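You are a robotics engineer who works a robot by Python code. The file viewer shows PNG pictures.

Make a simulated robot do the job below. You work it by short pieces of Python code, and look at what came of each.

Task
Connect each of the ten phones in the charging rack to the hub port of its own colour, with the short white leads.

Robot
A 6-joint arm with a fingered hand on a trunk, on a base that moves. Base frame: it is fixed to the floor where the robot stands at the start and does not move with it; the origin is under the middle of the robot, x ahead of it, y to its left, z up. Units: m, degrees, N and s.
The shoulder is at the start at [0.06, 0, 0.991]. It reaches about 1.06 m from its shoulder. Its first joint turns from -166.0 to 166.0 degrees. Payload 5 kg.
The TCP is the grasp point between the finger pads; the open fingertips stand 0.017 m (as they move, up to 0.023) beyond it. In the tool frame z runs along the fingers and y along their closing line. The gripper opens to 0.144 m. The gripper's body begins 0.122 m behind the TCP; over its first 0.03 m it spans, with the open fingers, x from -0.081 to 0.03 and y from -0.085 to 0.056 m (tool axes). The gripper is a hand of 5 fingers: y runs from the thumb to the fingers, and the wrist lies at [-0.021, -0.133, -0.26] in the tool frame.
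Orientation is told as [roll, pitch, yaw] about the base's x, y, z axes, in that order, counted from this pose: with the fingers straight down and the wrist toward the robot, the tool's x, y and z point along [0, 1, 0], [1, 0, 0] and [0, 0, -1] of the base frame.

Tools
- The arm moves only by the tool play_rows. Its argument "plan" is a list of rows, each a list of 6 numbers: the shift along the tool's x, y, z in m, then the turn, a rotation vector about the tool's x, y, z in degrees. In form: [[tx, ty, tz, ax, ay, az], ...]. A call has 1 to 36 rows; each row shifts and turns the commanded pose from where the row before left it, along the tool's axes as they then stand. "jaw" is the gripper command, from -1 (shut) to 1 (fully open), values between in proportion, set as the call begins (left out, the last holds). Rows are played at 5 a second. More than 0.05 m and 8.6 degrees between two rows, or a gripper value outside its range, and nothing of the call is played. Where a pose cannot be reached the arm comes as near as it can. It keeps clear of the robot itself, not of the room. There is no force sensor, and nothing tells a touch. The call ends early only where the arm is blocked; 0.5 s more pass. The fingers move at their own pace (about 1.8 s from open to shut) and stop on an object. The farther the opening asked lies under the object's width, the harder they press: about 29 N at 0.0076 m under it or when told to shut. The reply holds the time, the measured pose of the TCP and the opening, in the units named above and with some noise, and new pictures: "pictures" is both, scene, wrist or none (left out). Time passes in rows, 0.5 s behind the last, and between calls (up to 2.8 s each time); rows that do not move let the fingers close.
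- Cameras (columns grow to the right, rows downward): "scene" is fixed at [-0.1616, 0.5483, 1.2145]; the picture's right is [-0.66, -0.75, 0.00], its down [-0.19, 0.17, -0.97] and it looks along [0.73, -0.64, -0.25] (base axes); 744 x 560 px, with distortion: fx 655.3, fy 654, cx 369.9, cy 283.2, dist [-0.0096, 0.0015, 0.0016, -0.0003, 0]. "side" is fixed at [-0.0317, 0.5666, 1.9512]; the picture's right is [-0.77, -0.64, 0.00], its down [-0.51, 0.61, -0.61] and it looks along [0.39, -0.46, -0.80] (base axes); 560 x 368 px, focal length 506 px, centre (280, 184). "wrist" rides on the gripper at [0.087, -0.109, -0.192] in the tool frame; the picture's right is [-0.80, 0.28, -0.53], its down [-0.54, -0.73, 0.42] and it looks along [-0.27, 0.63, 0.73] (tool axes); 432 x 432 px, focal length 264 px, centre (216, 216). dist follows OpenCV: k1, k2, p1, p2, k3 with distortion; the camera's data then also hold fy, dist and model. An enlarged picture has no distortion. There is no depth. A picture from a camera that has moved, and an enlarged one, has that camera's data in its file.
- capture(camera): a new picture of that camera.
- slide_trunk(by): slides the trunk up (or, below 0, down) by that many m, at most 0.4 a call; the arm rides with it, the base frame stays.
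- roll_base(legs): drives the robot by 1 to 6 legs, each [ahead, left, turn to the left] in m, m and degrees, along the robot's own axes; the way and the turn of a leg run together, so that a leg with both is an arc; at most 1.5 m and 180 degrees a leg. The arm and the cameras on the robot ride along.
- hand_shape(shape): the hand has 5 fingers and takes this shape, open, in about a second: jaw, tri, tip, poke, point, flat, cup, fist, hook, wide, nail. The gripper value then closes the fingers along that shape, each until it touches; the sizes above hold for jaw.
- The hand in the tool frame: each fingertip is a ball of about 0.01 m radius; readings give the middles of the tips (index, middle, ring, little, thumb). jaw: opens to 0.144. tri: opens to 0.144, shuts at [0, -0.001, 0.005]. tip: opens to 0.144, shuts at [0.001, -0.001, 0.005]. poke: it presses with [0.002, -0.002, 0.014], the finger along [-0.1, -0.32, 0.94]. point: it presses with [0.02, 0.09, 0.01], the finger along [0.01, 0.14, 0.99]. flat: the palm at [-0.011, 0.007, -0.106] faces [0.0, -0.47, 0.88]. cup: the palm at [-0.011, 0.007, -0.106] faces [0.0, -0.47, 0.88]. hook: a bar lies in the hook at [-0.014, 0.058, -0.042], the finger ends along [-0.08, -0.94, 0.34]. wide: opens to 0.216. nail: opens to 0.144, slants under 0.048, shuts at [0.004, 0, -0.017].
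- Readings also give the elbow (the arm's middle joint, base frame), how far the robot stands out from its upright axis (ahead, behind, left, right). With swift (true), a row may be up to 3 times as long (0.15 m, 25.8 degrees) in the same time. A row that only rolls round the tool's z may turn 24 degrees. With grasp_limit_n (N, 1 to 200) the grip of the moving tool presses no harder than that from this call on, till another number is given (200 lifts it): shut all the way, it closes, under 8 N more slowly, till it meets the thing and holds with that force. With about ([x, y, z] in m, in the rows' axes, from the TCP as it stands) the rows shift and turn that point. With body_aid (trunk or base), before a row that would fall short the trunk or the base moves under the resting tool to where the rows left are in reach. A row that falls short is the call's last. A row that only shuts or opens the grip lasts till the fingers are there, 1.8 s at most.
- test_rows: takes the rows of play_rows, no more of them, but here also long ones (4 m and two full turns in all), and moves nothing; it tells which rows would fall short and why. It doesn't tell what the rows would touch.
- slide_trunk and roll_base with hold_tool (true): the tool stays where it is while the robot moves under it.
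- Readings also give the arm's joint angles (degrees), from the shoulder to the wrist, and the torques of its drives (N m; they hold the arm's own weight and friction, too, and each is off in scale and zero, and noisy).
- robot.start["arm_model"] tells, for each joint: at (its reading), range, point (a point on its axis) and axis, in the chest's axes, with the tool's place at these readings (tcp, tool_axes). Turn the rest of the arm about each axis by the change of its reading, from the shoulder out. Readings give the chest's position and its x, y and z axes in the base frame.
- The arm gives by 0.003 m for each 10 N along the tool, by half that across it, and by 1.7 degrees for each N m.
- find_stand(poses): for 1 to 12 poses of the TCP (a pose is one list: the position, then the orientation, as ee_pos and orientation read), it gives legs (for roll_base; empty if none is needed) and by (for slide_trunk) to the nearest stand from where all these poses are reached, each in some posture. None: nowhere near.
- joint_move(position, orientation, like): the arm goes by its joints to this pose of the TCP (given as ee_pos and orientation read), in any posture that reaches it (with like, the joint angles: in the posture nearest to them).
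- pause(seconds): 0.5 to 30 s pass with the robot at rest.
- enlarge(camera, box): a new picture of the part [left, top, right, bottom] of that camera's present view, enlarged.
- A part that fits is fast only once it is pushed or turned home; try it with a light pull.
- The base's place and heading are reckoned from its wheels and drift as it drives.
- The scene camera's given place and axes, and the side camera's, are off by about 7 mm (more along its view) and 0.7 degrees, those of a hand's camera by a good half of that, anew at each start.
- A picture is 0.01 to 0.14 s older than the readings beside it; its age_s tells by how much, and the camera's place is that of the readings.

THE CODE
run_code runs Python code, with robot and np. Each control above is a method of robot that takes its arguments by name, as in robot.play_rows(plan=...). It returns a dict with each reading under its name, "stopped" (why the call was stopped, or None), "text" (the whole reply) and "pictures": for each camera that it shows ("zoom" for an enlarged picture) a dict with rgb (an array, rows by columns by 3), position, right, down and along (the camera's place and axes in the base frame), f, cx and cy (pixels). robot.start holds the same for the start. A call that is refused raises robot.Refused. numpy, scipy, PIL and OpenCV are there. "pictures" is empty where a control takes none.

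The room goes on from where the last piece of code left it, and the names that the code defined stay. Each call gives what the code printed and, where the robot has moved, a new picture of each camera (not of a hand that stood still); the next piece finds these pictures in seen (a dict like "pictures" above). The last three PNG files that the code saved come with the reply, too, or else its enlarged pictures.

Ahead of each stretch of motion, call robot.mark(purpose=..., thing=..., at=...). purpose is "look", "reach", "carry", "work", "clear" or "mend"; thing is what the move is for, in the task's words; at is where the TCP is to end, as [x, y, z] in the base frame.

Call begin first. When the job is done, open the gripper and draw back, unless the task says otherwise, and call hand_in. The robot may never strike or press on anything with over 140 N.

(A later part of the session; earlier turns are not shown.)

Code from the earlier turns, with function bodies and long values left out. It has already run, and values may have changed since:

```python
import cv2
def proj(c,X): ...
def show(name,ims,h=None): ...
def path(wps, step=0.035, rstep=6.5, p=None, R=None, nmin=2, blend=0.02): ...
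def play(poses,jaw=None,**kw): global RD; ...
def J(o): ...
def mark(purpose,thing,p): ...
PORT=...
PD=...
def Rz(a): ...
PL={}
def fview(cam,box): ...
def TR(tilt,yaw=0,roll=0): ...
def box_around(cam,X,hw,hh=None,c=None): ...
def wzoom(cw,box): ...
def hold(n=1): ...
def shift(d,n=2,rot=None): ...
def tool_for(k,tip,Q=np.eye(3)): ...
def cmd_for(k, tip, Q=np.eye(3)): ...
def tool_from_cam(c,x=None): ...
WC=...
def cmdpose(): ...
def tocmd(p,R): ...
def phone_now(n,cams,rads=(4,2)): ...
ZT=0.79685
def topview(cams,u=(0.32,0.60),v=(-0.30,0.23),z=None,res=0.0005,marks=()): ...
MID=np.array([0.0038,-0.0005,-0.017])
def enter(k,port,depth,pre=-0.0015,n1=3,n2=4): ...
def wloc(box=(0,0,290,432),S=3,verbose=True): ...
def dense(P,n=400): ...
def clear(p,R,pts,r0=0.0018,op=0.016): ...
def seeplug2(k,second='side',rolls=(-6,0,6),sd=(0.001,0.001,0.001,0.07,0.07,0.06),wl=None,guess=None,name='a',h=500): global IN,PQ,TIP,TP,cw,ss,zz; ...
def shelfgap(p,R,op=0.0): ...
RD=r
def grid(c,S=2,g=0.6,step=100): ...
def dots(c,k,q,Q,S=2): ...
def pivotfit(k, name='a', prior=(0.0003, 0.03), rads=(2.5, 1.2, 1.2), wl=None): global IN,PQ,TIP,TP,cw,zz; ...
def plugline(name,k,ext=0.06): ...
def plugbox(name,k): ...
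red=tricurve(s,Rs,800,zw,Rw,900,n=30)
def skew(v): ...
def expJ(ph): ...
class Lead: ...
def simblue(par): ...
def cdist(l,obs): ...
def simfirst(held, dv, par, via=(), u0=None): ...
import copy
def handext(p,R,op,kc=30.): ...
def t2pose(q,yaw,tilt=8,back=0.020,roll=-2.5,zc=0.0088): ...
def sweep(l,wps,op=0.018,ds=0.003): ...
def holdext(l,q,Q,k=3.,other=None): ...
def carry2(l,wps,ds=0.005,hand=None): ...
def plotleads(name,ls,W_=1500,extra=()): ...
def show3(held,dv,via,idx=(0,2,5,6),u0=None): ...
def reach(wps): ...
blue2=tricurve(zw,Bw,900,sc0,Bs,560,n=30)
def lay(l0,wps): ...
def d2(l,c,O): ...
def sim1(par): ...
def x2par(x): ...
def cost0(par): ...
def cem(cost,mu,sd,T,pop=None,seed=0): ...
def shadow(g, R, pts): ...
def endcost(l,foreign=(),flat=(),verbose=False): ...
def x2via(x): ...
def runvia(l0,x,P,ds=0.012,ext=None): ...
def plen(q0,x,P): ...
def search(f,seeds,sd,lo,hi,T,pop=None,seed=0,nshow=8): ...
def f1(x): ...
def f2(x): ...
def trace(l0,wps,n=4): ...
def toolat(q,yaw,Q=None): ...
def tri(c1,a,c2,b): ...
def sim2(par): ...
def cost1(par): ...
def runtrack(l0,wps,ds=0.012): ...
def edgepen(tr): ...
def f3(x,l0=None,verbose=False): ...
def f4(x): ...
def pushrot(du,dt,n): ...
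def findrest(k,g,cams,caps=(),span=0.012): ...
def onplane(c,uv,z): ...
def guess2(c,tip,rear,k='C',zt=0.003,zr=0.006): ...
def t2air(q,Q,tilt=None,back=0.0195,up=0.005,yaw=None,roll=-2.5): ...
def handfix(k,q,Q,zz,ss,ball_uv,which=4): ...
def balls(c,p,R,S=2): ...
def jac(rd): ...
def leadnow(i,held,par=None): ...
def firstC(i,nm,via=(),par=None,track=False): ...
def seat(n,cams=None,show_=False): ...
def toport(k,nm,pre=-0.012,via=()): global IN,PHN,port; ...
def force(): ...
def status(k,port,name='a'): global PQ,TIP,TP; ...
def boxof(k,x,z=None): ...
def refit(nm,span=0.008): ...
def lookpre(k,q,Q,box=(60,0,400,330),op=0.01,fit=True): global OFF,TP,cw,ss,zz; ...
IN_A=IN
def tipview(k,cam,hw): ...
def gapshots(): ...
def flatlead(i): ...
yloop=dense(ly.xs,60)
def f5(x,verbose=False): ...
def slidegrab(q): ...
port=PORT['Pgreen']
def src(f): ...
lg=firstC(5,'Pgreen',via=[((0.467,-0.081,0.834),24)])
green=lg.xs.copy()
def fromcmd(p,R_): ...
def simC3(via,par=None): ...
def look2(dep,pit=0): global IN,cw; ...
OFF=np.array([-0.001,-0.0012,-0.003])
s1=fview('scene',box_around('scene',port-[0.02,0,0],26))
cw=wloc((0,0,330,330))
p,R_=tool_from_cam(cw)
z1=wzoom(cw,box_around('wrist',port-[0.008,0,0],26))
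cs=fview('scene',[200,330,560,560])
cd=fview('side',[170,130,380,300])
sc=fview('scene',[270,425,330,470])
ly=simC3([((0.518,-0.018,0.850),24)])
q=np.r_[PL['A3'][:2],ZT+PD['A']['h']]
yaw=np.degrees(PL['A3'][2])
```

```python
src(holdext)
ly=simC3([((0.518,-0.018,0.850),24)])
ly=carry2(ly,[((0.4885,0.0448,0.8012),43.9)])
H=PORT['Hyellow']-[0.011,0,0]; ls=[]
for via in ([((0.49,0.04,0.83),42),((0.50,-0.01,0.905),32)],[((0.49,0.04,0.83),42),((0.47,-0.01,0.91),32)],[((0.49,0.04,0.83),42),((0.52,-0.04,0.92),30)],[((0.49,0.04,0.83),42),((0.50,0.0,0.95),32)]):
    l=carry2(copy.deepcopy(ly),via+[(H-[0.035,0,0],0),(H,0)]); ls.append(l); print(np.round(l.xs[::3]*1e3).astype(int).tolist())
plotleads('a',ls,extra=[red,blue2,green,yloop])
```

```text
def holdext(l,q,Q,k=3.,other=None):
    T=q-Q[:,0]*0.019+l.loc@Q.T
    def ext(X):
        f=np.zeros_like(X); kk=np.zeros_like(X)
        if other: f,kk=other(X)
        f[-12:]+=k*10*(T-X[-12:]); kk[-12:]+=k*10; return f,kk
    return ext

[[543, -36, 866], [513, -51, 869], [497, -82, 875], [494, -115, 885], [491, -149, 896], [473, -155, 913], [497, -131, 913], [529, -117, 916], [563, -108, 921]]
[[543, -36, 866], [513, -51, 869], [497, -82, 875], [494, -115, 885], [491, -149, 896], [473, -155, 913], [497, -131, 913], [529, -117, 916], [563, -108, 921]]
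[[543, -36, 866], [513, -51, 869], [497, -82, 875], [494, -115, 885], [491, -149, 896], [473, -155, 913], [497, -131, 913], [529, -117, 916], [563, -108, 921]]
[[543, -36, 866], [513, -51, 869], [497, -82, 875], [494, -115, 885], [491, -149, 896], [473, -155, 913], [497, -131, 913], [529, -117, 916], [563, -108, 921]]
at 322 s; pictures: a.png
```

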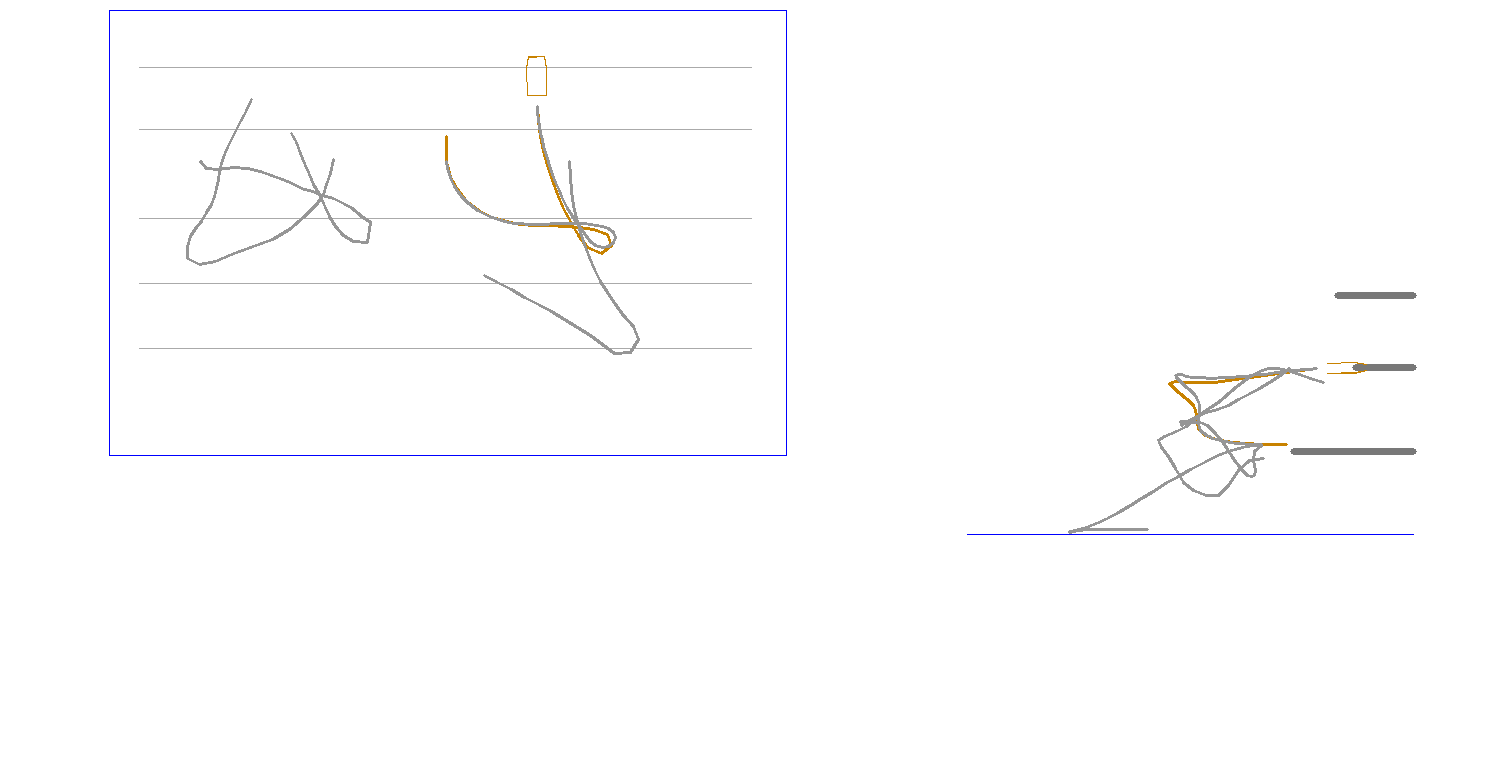

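```python
def pathcheck(wps,obs,op=0.012,step=0.025,rstep=6.5,blend=0.01):
    pp=path([tocmd(*w) for w in wps],step=step,rstep=rstep,blend=blend)
    for P_ in pp:
        a,b=fromcmd(*P_); a=a+OFF; o=[]
        for n_,X in obs.items():
            c_=clear(a,b,X,op=op); m=min(c_,key=c_.get); o.append('%s %s %.0f'%(n_,m[:3],c_[m]))
        print(np.round(a*1e3).astype(int),round(np.degrees(np.arctan2(b[1,0],b[0,0]))),' | '.join(o),'rack',min(shelfgap(a,b,op).values()),'cam',np.round((a+b@WC['p'])*1e3).astype(int))
    return pp
OFF=np.array([-0.001,-0.001,-0.003])
p0,R0=cmdpose(); g,R=t2pose(q,yaw,8,back=0.0215,zc=0.0115); g1=g-OFF+[0,0,0.015]
wps=[(p0+[-0.004,0,0.02],R0),(np.array([0.475,-0.012,0.872]),TR(8,20,-2.5)),(np.array([0.452,0.012,0.842]),TR(8,38,-2.5)),(g1,R)]
pp=pathcheck(wps,dict(own=dense(ly.xs,150),red=dense(red,100),blue=dense(blue2,100)))
```

```text
[532 -38 867] -2 own thu 11 | red thu 19 | blue thu 38 rack 28.8 cam [ 609   81 1062]
[523 -35 874] 1 own ind 19 | red thu 12 | blue thu 45 rack 40.4 cam [ 592   87 1070]
[507 -29 871] 7 own ind 18 | red thu -1 | blue thu 50 rack 54.1 cam [ 560   98 1069]
[488 -22 869] 14 own ind 21 | red thu -3 | blue thu 62 rack 68.0 cam [ 523  109 1068]
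[470 -14 865] 21 own ind 26 | red thu 12 | blue thu 75 rack 80.4 cam [ 485  118 1066]
[460  -5 853] 28 own ind 25 | red thu 22 | blue thu 73 rack 82.5 cam [ 458  129 1054]
[452   5 842] 35 own ind 23 | red ind 33 | blue thu 72 rack 82.4 cam [ 433  137 1042]
[454  13 828] 40 own ind 18 | red ind 30 | blue thu 63 rack 73.0 cam [ 424  143 1028]
[463  21 813] 42 own ind 10 | red ind 29 | blue thu 50 rack 57.1 cam [ 428  149 1014]
[470  26 804] 44 own ind 8 | red mid 24 | blue thu 43 rack 48.1 cam [ 430  153 1005]
at 322 s; pictures: none, as the robot has not moved
```

```python
wps=[(p0+[-0.004,0,0.02],R0),(np.array([0.475,-0.024,0.872]),TR(8,20,-2.5)),(np.array([0.452,0.010,0.842]),TR(8,38,-2.5)),(g1,R)]
mark('clear','lead in the yellow phone',tocmd(*wps[0])[0])
play(hold(2),jaw=J(0.012))
mark('reach','hub plug of the yellow lead',tocmd(g-OFF,R)[0])
play(path([tocmd(*w) for w in wps],step=0.025,blend=0.01))
k='A'; q,Q=lookpre(k,q,Rz(np.radians(yaw)),box=(0,0,432,300),op=0.012)
```

```text
t 323.1 stop None cmd [539.5 -34.7 860.3] open 0.0121 tips [  4.   17.6 -16.1   2.6 -16.8 -17.2] tq [0.91, -27.77, -0.37, -17.75, -2.62, -0.53, 0.02] chz 0.8702
t 325.5 stop None cmd [473.9  29.  809. ] open 0.0121 tips [  4.   17.6 -16.1   2.6 -16.8 -17.2] tq [0.89, -20.17, -0.69, -18.1, -1.82, -0.98, 0.07] chz 0.8714
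loc inliers 242 d [-0.9 -1.3  1.6]
tool-cmd [-2.58 -1.88 -2.88]
rest [488.   45.3 801.9] [ 1.6  4.3 41.9] 58.0
at 326 s; pictures: scene, wrist, side, a.png
```

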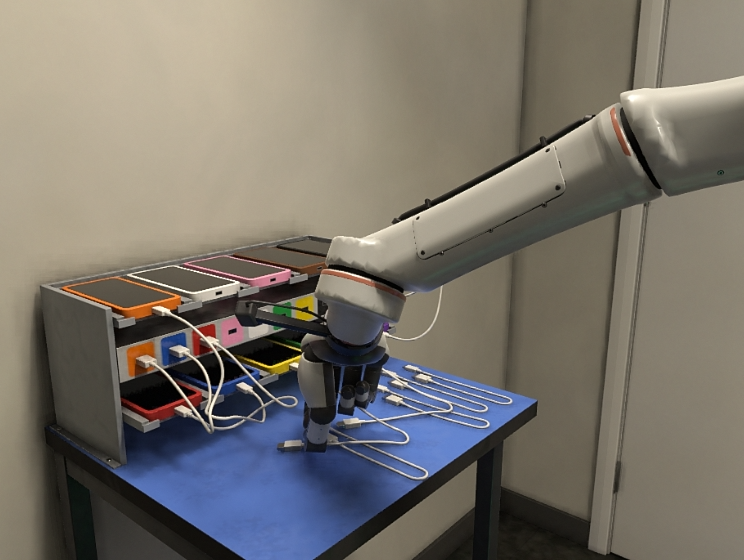

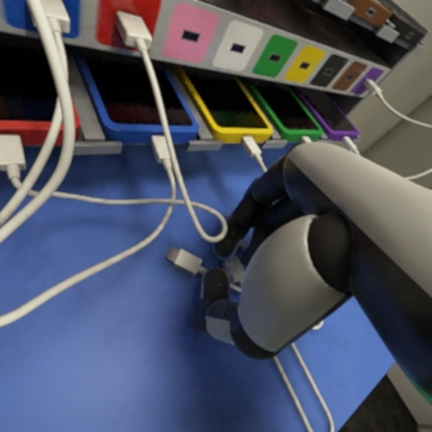

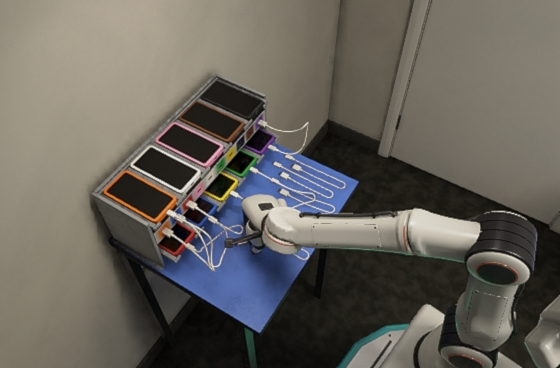

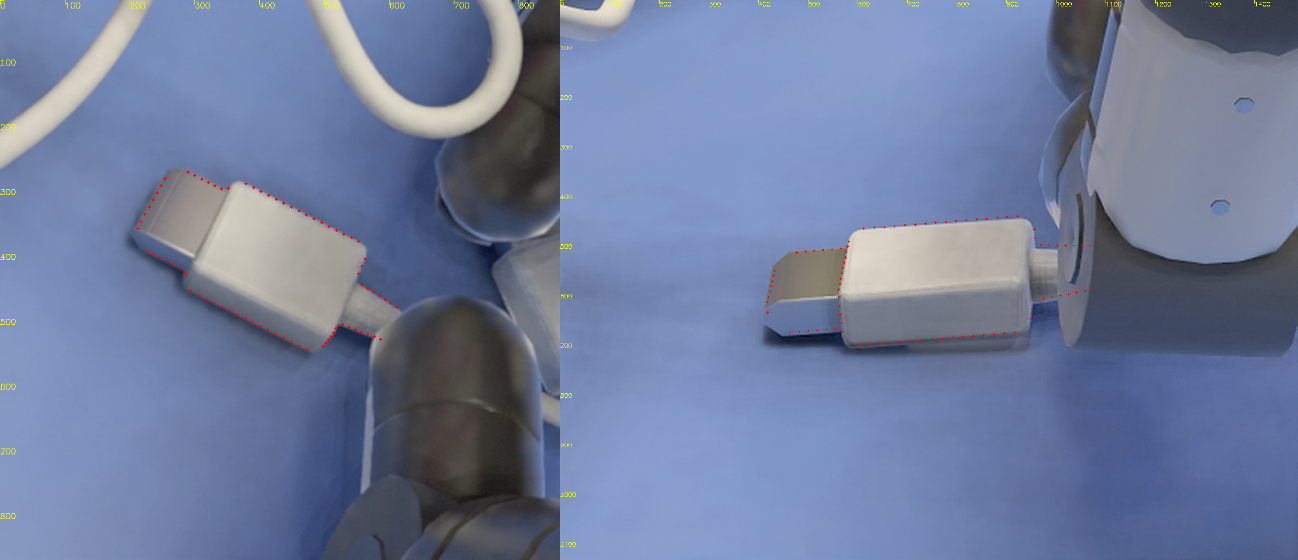

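```python
g,R=t2pose(q,42.5,8,back=0.0212,zc=0.012)
play(path([tocmd(g-OFF,R)],step=0.006))
play(hold(2),jaw=-1,grasp_limit_n=10)
IN=IN_A
cw=wloc((0,0,432,300)); p,R_=tool_from_cam(cw); TP=(p,R_)
show('a',[wzoom(cw,box_around('wrist',q,45)),fview('scene',box_around('scene',q,34))],560)
```

```text
t 326.5 stop None cmd [474.7  31.  794.4] open 0.0121 tips [  4.   17.6 -16.1   2.6 -16.8 -17.2] tq [0.88, -19.25, -0.55, -17.32, -1.78, -0.81, 0.01] chz 0.8714
t 327.8 stop None cmd [474.7  31.  794.4] open 0.0 tips [  5.2   7.4 -15.8   3.7 -10.9 -18.7] tq [0.86, -19.74, 0.37, -17.75, -1.76, -0.74, 0.04] chz 0.8714
loc inliers 226 d [ 0.3 -1.4  1.8]
at 328 s; pictures: scene, wrist, side, a.png
```

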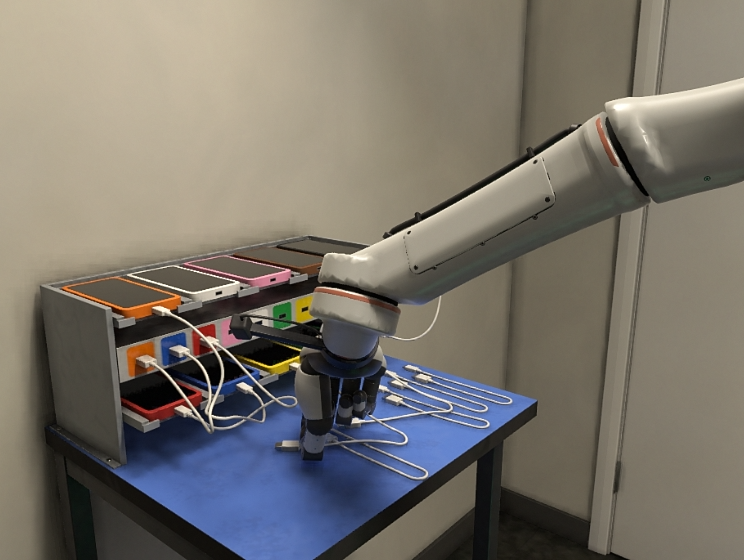

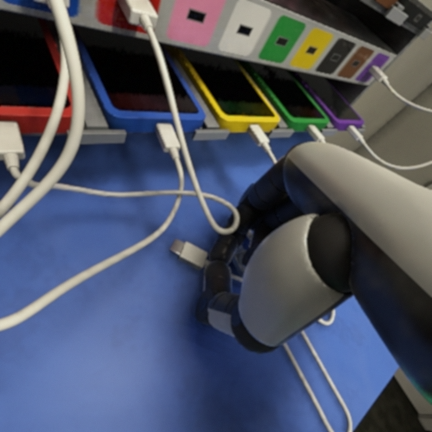

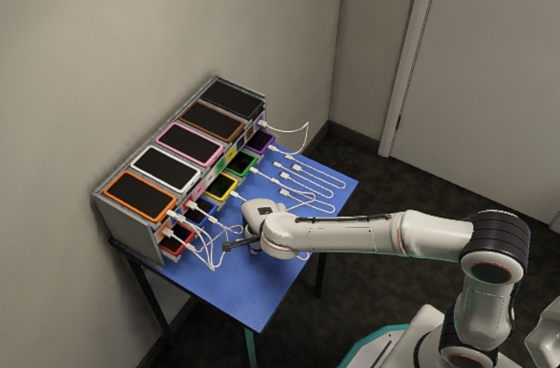

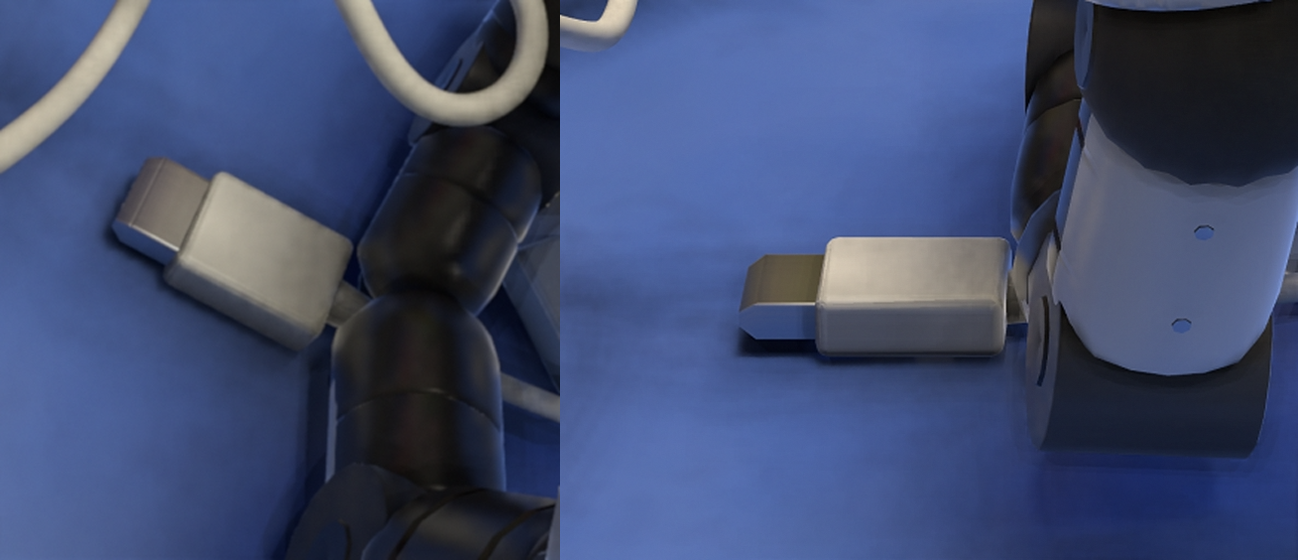

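```python
pw=[((0.482,0.036,0.822),42),((0.472,-0.012,0.875),38),((0.515,-0.06,0.922),30)]
wps=[(lambda t:(t[0]-OFF,t[1]))(toolat(a,b)) for a,b in pw]
pp=pathcheck(wps,dict(red=dense(red,100)),op=0.0,step=0.024,blend=0.015)
mark('carry','hub plug to the yellow hub port',tocmd(*tool_for(k,PORT['Hyellow']-[0.015,0,0]))[0])
play(pp)
seeplug2(k,'scene',wl=wloc((0,0,380,330)),sd=(0.001,0.002,0.0015,0.1,0.12,0.12))
```

```text
[465  21 800] 41 red pal 27 rack 58.7 cam [ 431  145 1004]
[461  11 817] 39 red ind 37 rack 69.2 cam [ 428  131 1023]
[457  -6 835] 37 red thu 36 rack 74.7 cam [ 427  115 1041]
[453 -23 855] 36 red thu 40 rack 86.4 cam [ 427   98 1061]
[461 -40 873] 33 red thu 44 rack 87.5 cam [ 440   82 1079]
[474 -55 888] 31 red thu 48 rack 84.4 cam [ 459   68 1095]
[485 -67 900] 28 red thu 57 rack 82.9 cam [ 474   57 1107]
[492 -74 908] 27 red thu 65 rack 80.2 cam [ 484   50 1115]
t 329.9 stop None cmd [498.3 -70.5 913.9] open 0.0 tips [  5.4   5.6 -16.    2.8 -11.5 -16.7] tq [0.25, -21.35, 0.65, -19.75, -2.06, -1.45, 0.06] chz 0.8714
loc inliers 210 d [-1.7 -1.7 -0.1]
   [516.9  -59.41 921.57] [-0.  -5.1 26.3] 58.7 -0.27
   [516.88 -59.39 921.54] [ 0.4 -5.5 26.7] 58.5 -0.26
   [516.93 -59.39 921.5 ] [ 0.4 -5.3 26.5] 58.3 -0.2
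  ref [516.97 -59.48 921.54] [ 0.2 -5.1 26.3] du -0.13 n [69, 59] med 0.22 sd [0.05 0.03 0.03 0.18 0.18 0.17]
in hand [26.   -0.79 -5.54] [ 1.3 -8.3 -1. ] tip [534.61 -50.77 923.29] tool-cmd [-2.49 -0.99 -3.1 ]
balls in plug frame [-21.6  -6.6   8.1] [-24.5  10.4   8.2]
at 330 s; pictures: scene, wrist, side, a.png
```

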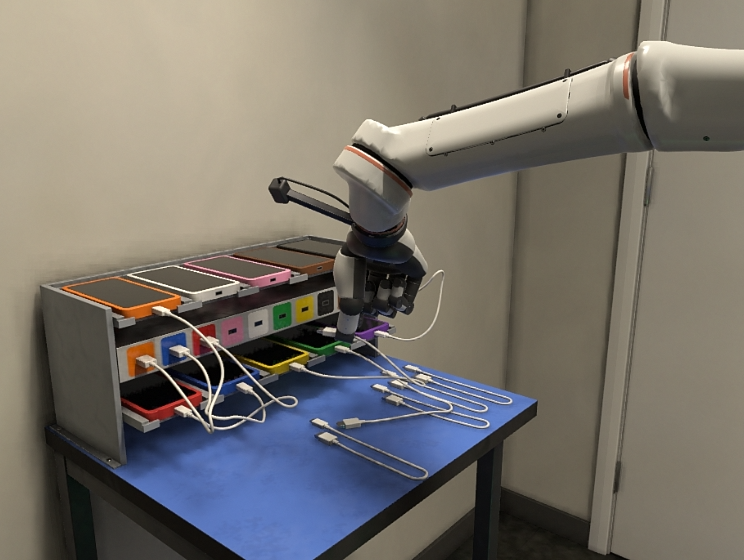

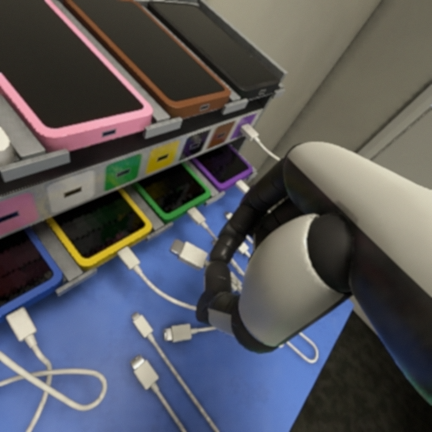

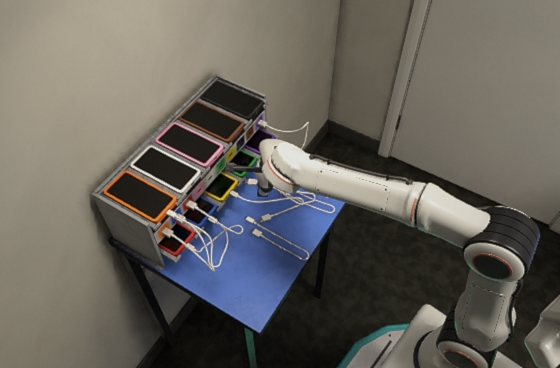

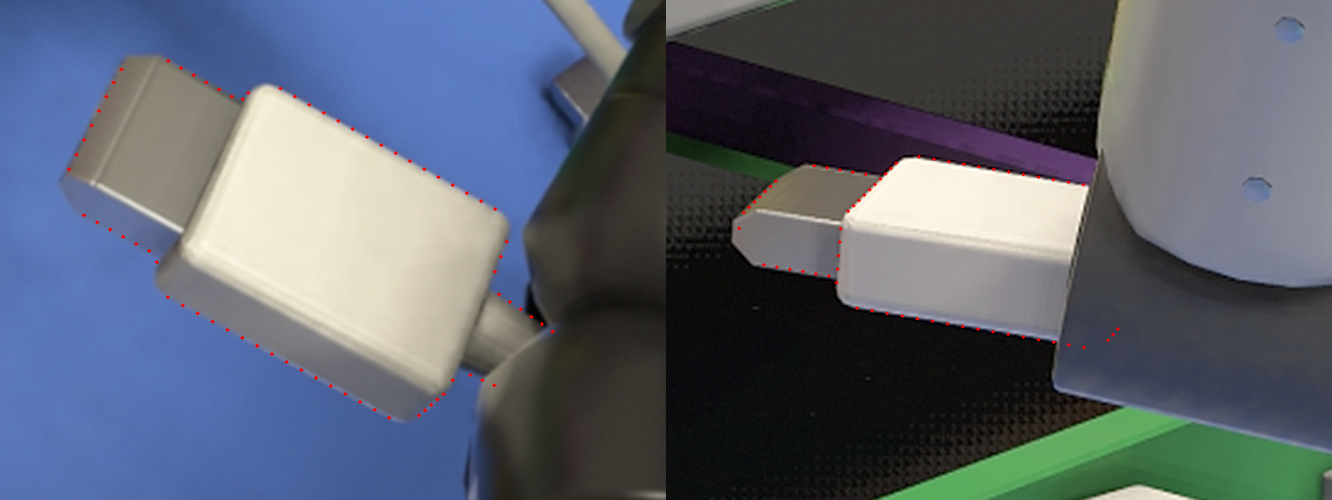

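```python
g,R=tool_for(k,PORT['Hyellow']+[0.012,0,0]); print(shelfgap(g,R), np.round((g+R@WC['p'])*1e3))
toport(k,'Hyellow',pre=-0.015)
```

```text
{'index': 5.8, 'thumb': 11.6, 'middle': 28.1, 'ring': 53.5, 'little': 73.4, 'palm': 28.3} [ 646.    9. 1118.]
t 331.3 stop None cmd [ 558.8 -105.5  919.6] open 0.0 tips [  5.4   5.6 -16.    2.8 -11.5 -16.7] tq [1.26, -28.7, 0.0, -18.22, -2.51, -1.11, 0.03] chz 0.8714
loc inliers 80 d [-1.6 -0.8 -0. ]
slide 0.00 side -0.04 pivot 0.2 roll 4.6 n 39 med 0.18 n dir [ 0.   -0.86  0.5 ] tip [ 602.16 -104.9   924.05] [ 4.9 -0.2 -0. ] tool-cmd [-1.58 -0.78 -4.1 ]
tip-port [-13.74   0.27  -0.95] in hand [26.   -0.75 -5.56] [ 5.9 -8.4 -1.3] [-9.6, 25.2, 0.0, 70.3, -67.8, 96.6, 68.5]
at 331 s; pictures: scene, wrist, side, a.png
```

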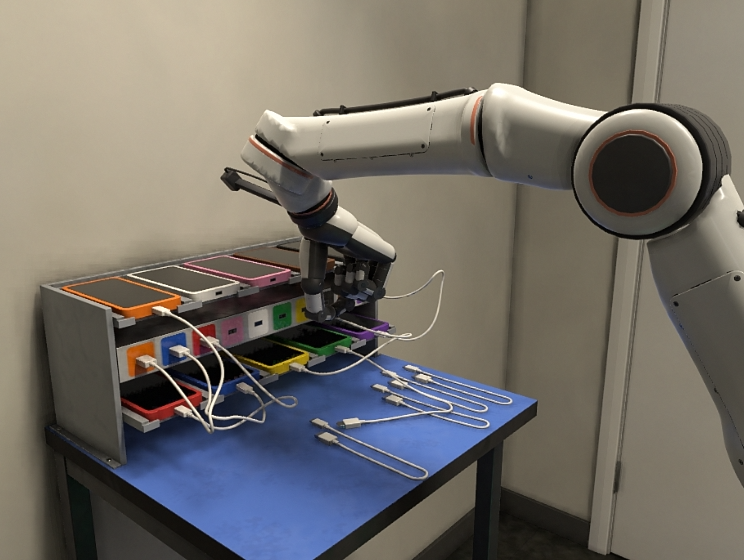

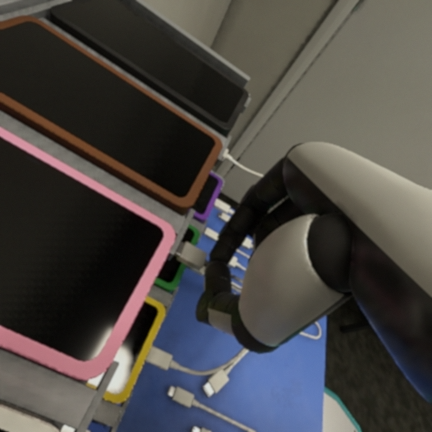

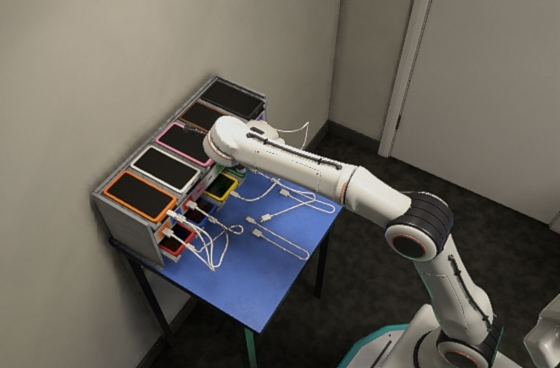

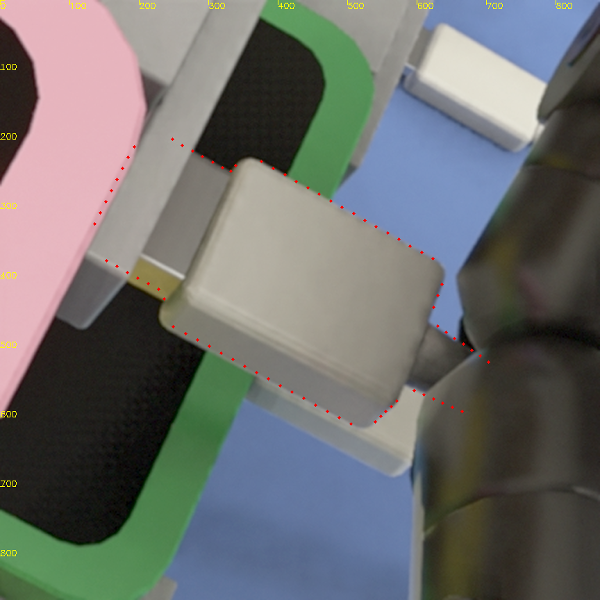

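```python
im,c=tipview(k,'scene',10); show('a',[im],800)
```

```text
at 331 s; pictures: a.png
```

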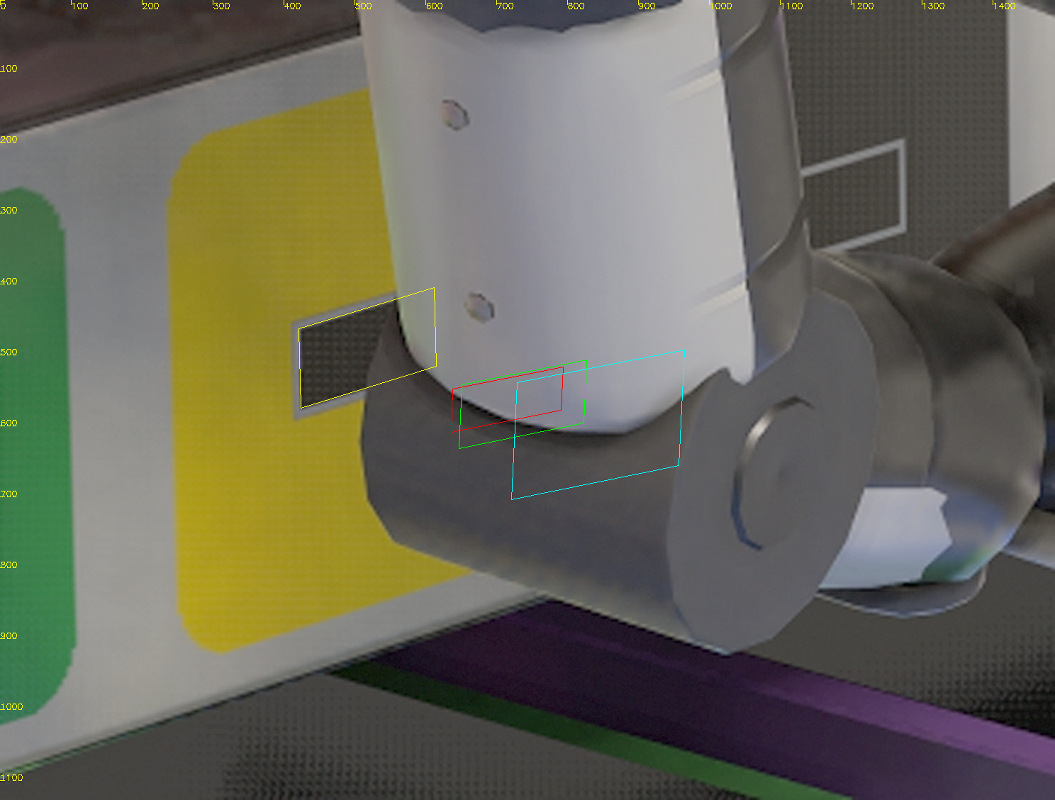

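```python
mark('work','lead plug into the yellow hub port',cmd_for(k,port+[0.009,0,0])[0])
T0=np.array(RD['joint torques'])
play(enter(k,port,0.004,pre=-0.003,n1=4))
cw=wloc((0,0,330,432)); p,R_=tool_from_cam(cw); print(np.round((p-cmdpose()[0])*1e3,2),force())
qq=p+R_@IN[0]; QQ=R_@IN[1]; print(np.round((qq+QQ[:,0]*(PD[k]['l']+PD[k]['ml'])-port)*1e3,2))
show('a',[dots(wzoom(cw,box_around('wrist',qq,30)),k,qq,QQ),fview('scene',box_around('scene',port-[0.01,0,0],20))],600)
```

```text
t 333.1 stop None cmd [ 576.6 -106.5  920.8] open 0.0 tips [  5.4   5.6 -16.    2.8 -11.5 -16.7] tq [-0.19, -29.7, -0.16, -18.77, -2.94, -1.7, 0.21] chz 0.8714
loc inliers 60 d [-2.6 -0.9  0.3]
[-3.74 -0.96 -3.64] 3.1
[ 1.89 -0.09  0.55]
at 333 s; pictures: scene, wrist, side, a.png
```

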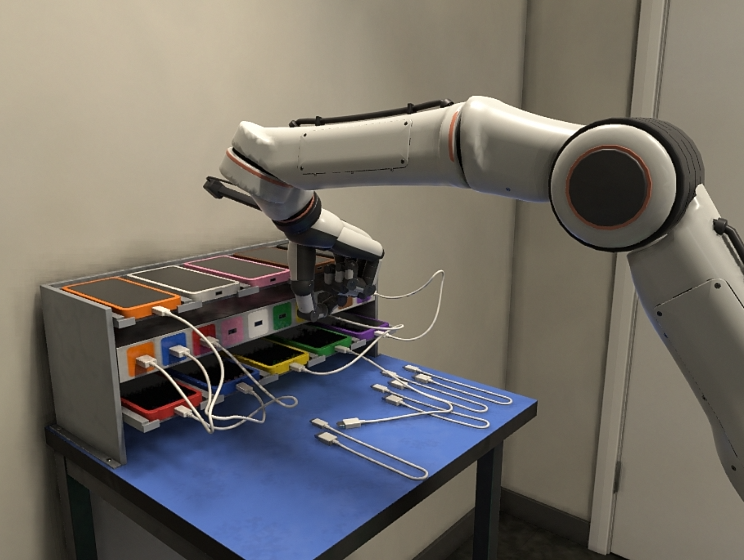

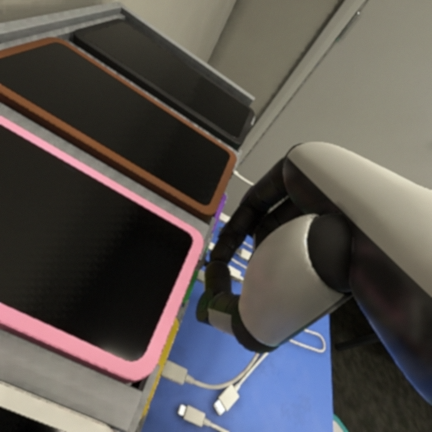

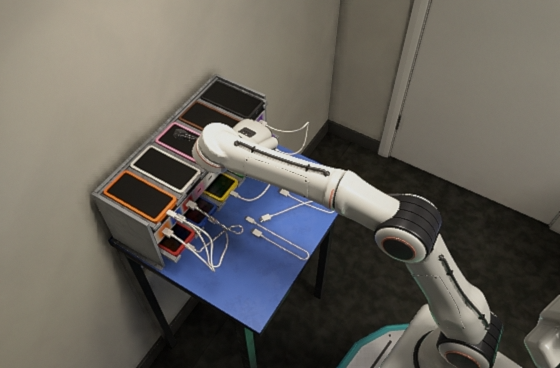

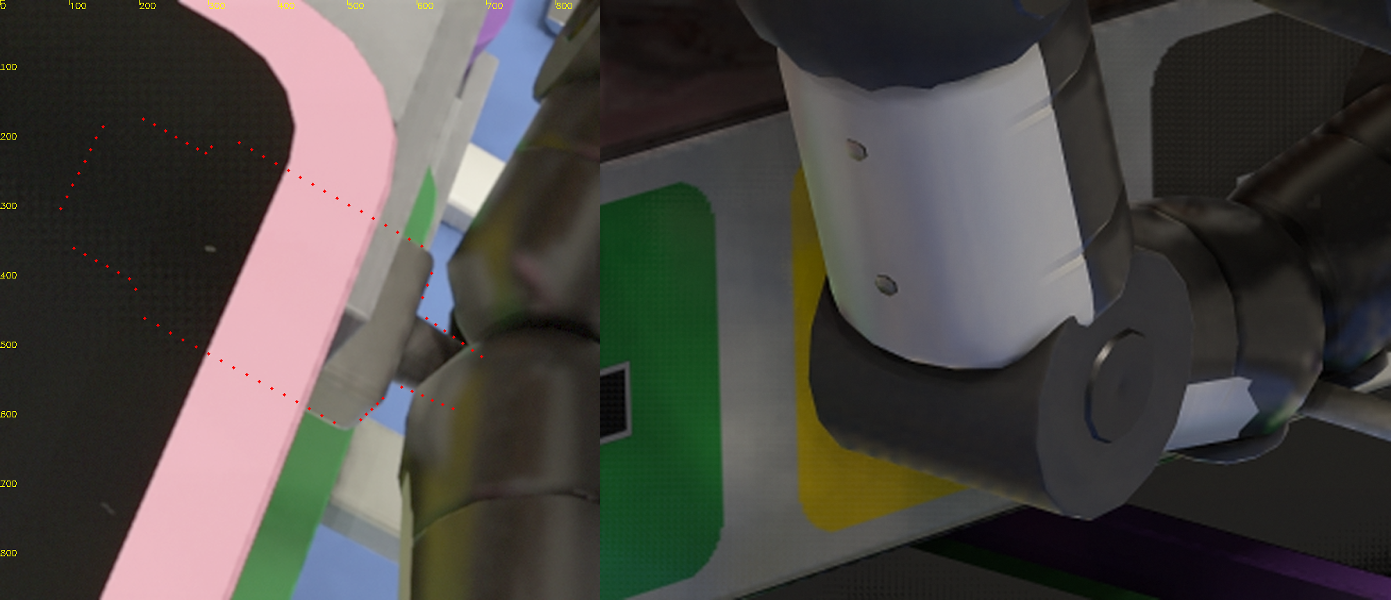

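```python
def hubdepth(box=(0,0,330,432),pic=True):
    global cw
    cw=wloc(box); p,R_=tool_from_cam(cw); qq=p+R_@IN[0]; QQ=R_@IN[1]; d=qq+QQ[:,0]*(PD[k]['l']+PD[k]['ml'])-port
    print('tool-cmd',np.round((p-cmdpose()[0])*1e3,2),'tip-port (rigid)',np.round(d*1e3,2),'F',force())
    if pic: show('a',[dots(wzoom(cw,box_around('wrist',qq,30)),k,qq,QQ),fview('scene',box_around('scene',port-[0.01,0,0],20))],600)
    return d[0]
play(shift([0.006,0,0],n=3)); d=hubdepth()
if d>0.005 and force()<11:
    play(shift([0.0075,0,0],n=4)); d=hubdepth()
```

```text
t 333.9 stop None cmd [ 582.7 -106.5  920.8] open 0.0 tips [  4.5   7.1 -16.1   2.5 -10.5 -17.2] tq [-0.58, -29.35, 0.22, -20.65, -2.91, -3.03, 0.46] chz 0.8714
loc inliers 44 d [-3.4 -0.5  1.2]
tool-cmd [-3.92 -0.41 -4.27] tip-port (rigid) [7.61 0.28 0.59] F 10.0
t 335.1 stop None cmd [ 590.2 -106.4  920.7] open 0.0 tips [  4.5   7.1 -16.1   0.7 -10.8 -17.7] tq [-1.01, -28.34, 0.03, -22.6, -3.06, -4.76, 0.87] chz 0.8711
loc inliers 55 d [-0.5 -0.5  1.5]
tool-cmd [-8.2  -0.52 -1.93] tip-port (rigid) [11.1   0.14  1.65] F 18.8
at 335 s; pictures: scene, wrist, side, a.png
```

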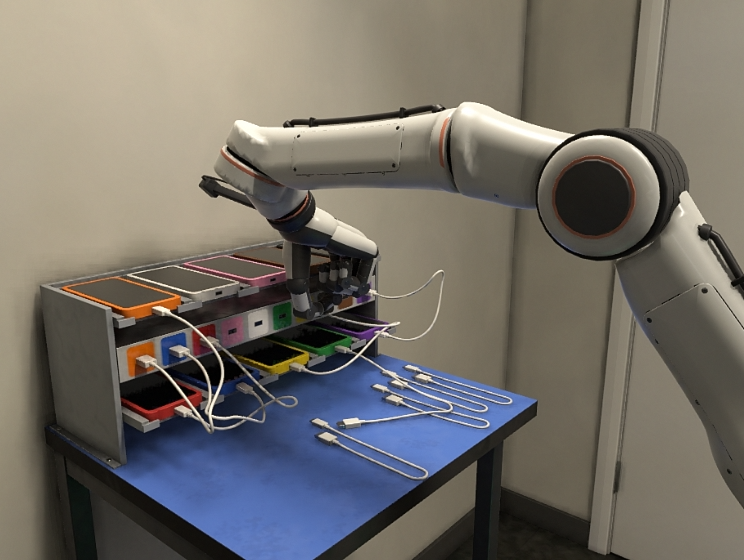

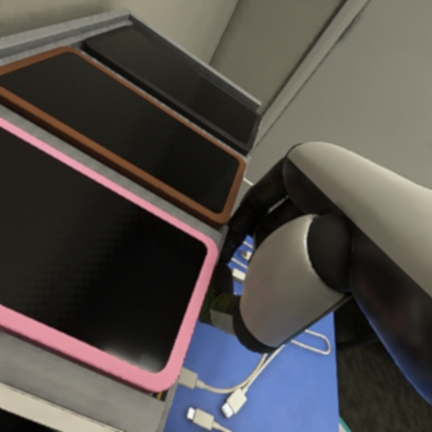

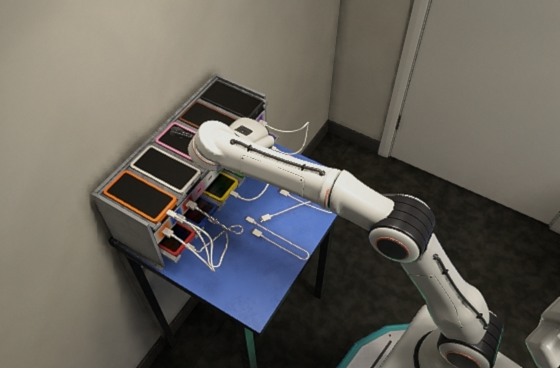

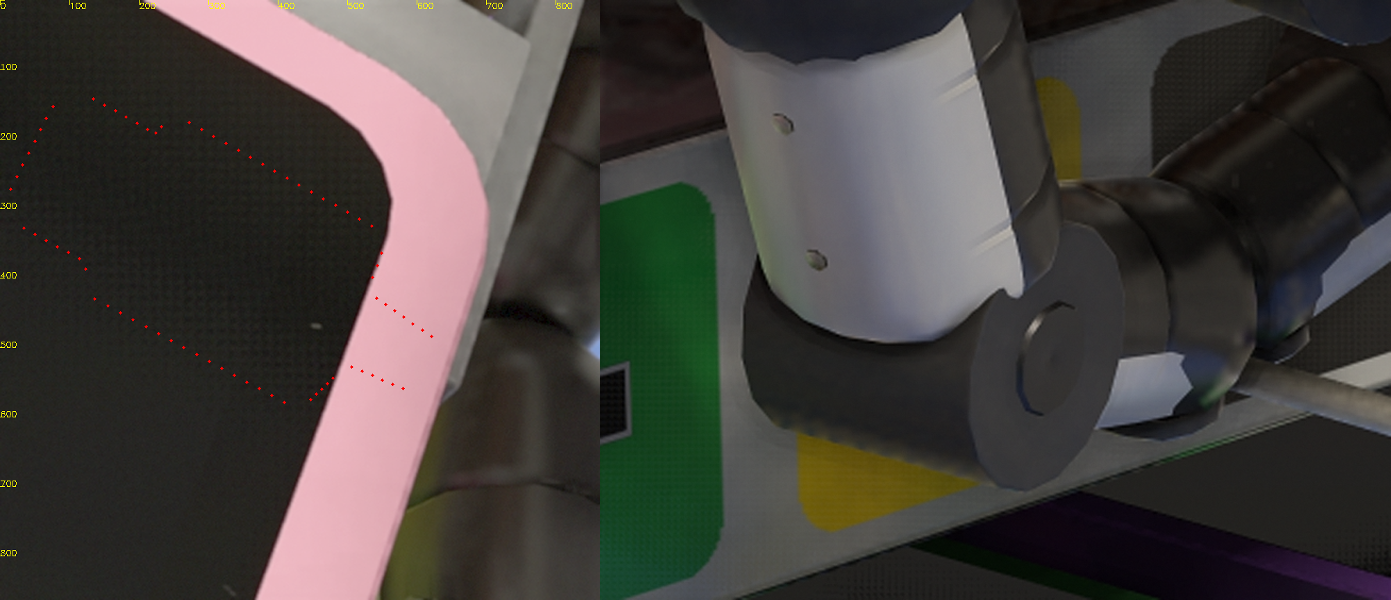

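```python
print(PD['A']['ml'])
play(shift([-0.0106,0,0],n=3)); d=hubdepth()
```

```text
0.008717535222195812
t 336.0 stop None cmd [ 579.5 -106.5  920.8] open 0.0 tips [  5.2   6.3 -14.8   2.6 -11.2 -17.9] tq [1.31, -30.37, -0.01, -17.29, -2.72, -0.16, -0.19] chz 0.8709
loc inliers 51 d [-0.4 -0.7  0.3]
tool-cmd [ 0.27 -0.18 -3.35] tip-port (rigid) [8.81 0.71 0.79] F -4.5
at 336 s; pictures: scene, wrist, side, a.png
```

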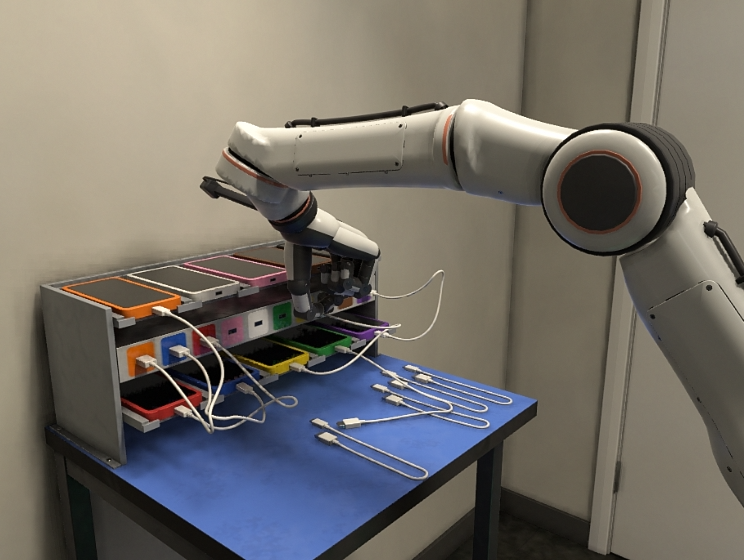

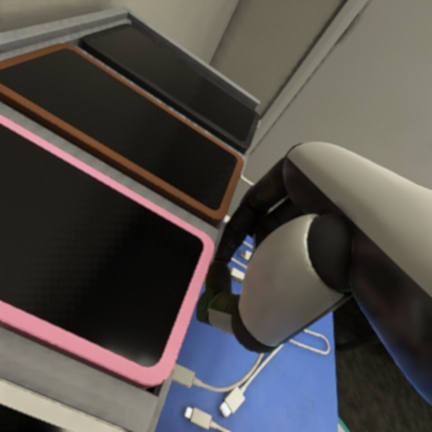

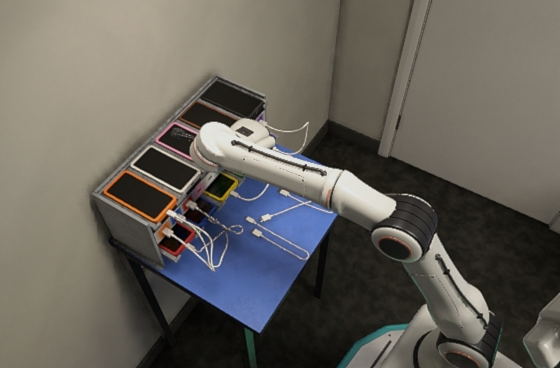

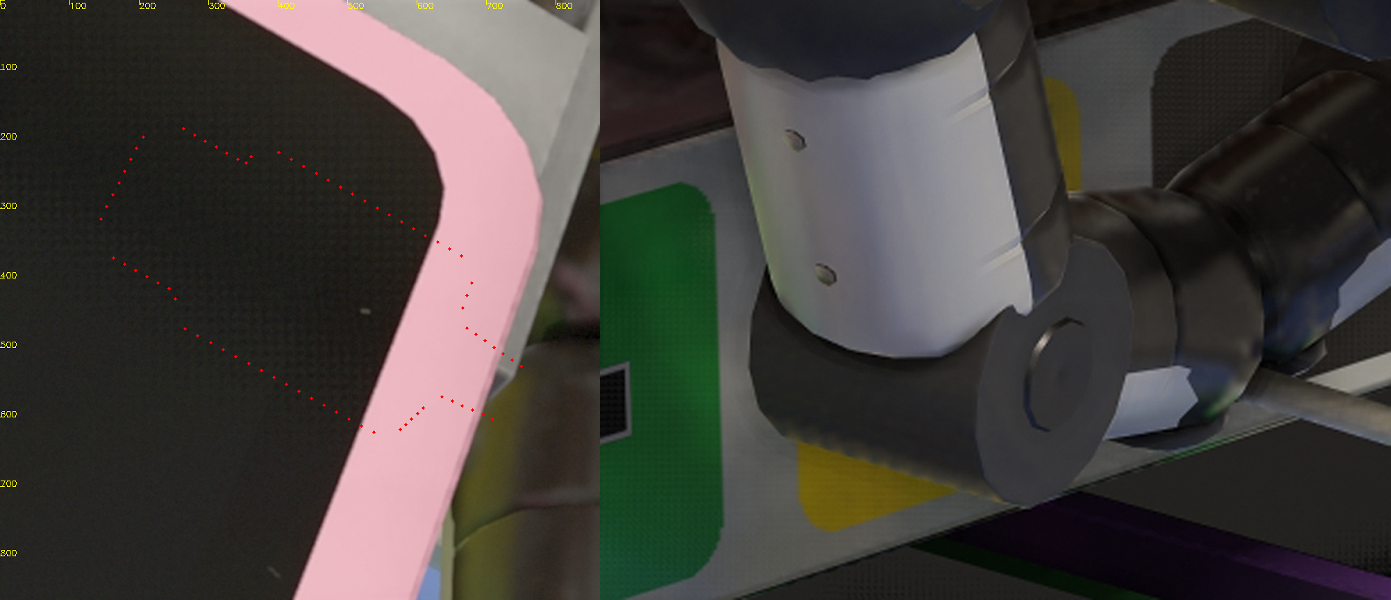

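```python
refit('A5',0.006); yl=ls[0].xs.copy()
q=np.r_[PL['A5'][:2],ZT+PD['A']['h']]; yaw=np.degrees(PL['A5'][2])
lg2=carry2(copy.deepcopy(lg),[(q,yaw)]); green=lg2.xs.copy()
cs=fview('scene',[250,290,490,470]); im=cs['rgb'].copy()
for P,c_ in ((yl,(255,255,0)),(green,(0,255,0))): cv2.polylines(im,[(proj(cs,P)+.5).astype(np.int32)],False,c_,1)
show('a',[im],800)
for hy in (56,46,36):
  for tl in (8,):
    g,R=t2pose(q,yaw,tl,back=0.0212,zc=0.011); c_=g+R@MID; R=TR(tl,hy,-2.5); g=c_-R@MID
    print(hy,'4',clear(g,R,np.r_[boxof('A',PL['A4']),boxof('C',PL['C4'])],op=0.010),'\n own',clear(g,R,dense(green[:18],100),op=0.010),'\n yel',clear(g,R,dense(yl,100),op=0.01),shelfgap(g,R,0.01))
```

```text
flat [473.5 -51.6] 56.2 77.7
56 4 {'index': 41.0, 'thumb': 14.7, 'middle': 62.7, 'ring': 80.5, 'little': 99.2, 'palm': 103.4} 
 own {'index': 14.3, 'thumb': 78.2, 'middle': 7.5, 'ring': 4.0, 'little': 15.8, 'palm': 41.1} 
 yel {'index': -5.8, 'thumb': 67.1, 'middle': -7.2, 'ring': 5.9, 'little': 21.2, 'palm': 3.7} {'index': 47.8, 'thumb': 117.9, 'middle': 73.3, 'ring': 88.8, 'little': 112.8, 'palm': 69.3}
46 4 {'index': 43.8, 'thumb': 9.0, 'middle': 61.7, 'ring': 75.6, 'little': 91.9, 'palm': 106.3} 
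 own {'index': 8.6, 'thumb': 80.0, 'middle': 8.9, 'ring': 11.2, 'little': 25.8, 'palm': 41.0} 
 yel {'index': -12.0, 'thumb': 66.7, 'middle': 2.2, 'ring': 12.4, 'little': 33.9, 'palm': 3.9} {'index': 55.0, 'thumb': 116.5, 'middle': 83.1, 'ring': 101.4, 'little': 127.5, 'palm': 74.4}
36 4 {'index': 46.4, 'thumb': 4.6, 'middle': 59.9, 'ring': 69.8, 'little': 83.3, 'palm': 108.5} 
 own {'index': 4.5, 'thumb': 81.4, 'middle': 11.9, 'ring': 19.5, 'little': 37.2, 'palm': 42.2} 
 yel {'index': -10.0, 'thumb': 65.2, 'middle': 12.5, 'ring': 21.9, 'little': 47.2, 'palm': 6.2} {'index': 63.7, 'thumb': 114.7, 'middle': 92.8, 'ring': 114.1, 'little': 141.6, 'palm': 80.4}
at 336 s; pictures: a.png
```

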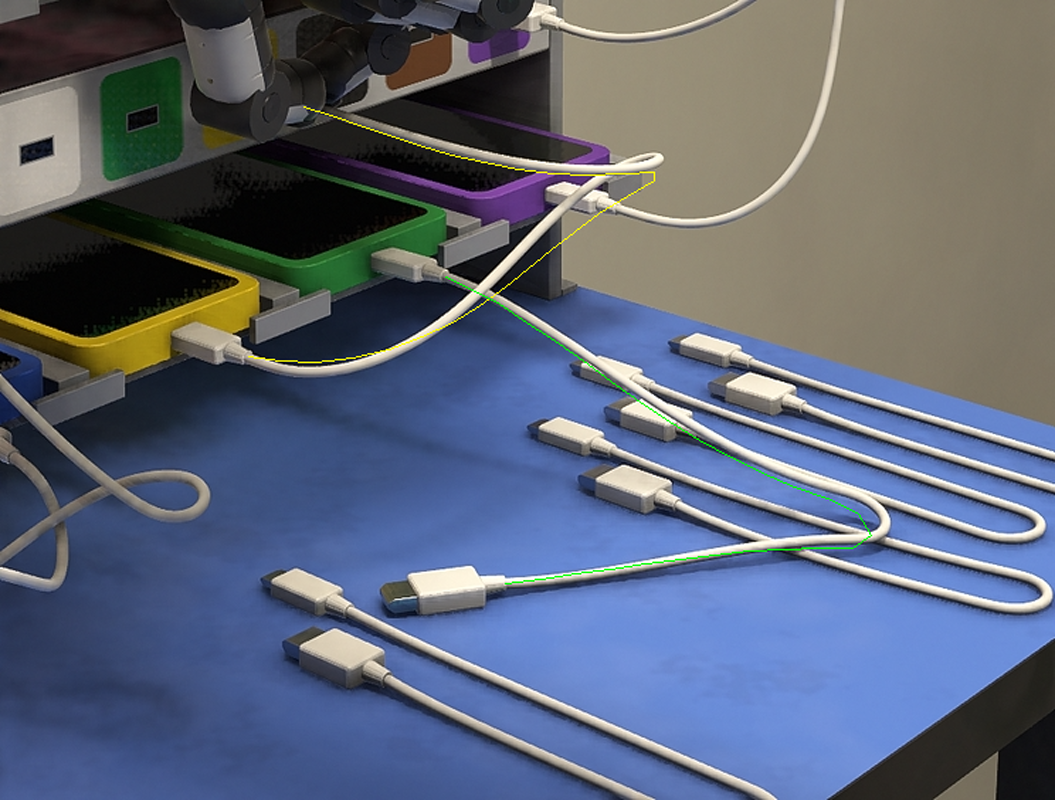

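```python
OFF=np.array([-0.002,-0.0012,-0.003])
p0,R0=cmdpose(); g,R=t2pose(q,yaw,8,back=0.0212,zc=0.011); g1=g-OFF+[-0.002,0,0.015]
wps=[(p0+[-0.007,0,0.02],R0),(np.array([0.52,-0.06,0.945]),TR(8,15,-2.5)),(np.array([0.445,-0.04,0.90]),TR(8,42,-2.5)),(np.array([0.44,-0.062,0.84]),TR(8,54,-2.5)),(g1,R)]
pp=pathcheck(wps,dict(own=dense(green,150),red=dense(red,100),yel=dense(yl+[0,0,0.004],100)),step=0.03,blend=0.012)
```

```text
[ 568 -109  928] 1 own ind 72 | red thu 109 | yel thu 10 rack 20.2 cam [ 634   23 1118]
[ 556 -100  936] 4 own ind 78 | red thu 101 | yel ind 17 rack 31.8 cam [ 614   32 1128]
[536 -83 937] 9 own ind 82 | red thu 85 | yel ind 23 rack 49.3 cam [ 580   49 1134]
[514 -65 938] 15 own ind 92 | red thu 73 | yel ind 37 rack 64.6 cam [ 541   65 1139]
[494 -58 927] 23 own ind 91 | red thu 63 | yel ind 38 rack 76.3 cam [ 504   75 1128]
[473 -52 915] 30 own ind 89 | red thu 61 | yel ind 40 rack 89.8 cam [ 466   81 1115]
[453 -47 902] 37 own ind 90 | red thu 64 | yel ind 43 rack 104.7 cam [ 429   84 1103]
[439 -47 884] 44 own ind 83 | red thu 69 | yel ind 37 rack 104.9 cam [ 399   80 1085]
[436 -57 856] 50 own ind 60 | red thu 80 | yel ind 17 rack 90.5 cam [ 384   65 1056]
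[438 -66 832] 54 own ind 36 | red thu 92 | yel ind -1 rack 76.9 cam [ 376   53 1032]
[448 -70 815] 56 own ind 19 | red thu 92 | yel ind -12 rack 62.1 cam [ 385   47 1015]
[456 -73 803] 56 own mid 11 | red thu 88 | yel ind -10 rack 52.9 cam [ 391   43 1004]
at 336 s; pictures: none, as the robot has not moved
```

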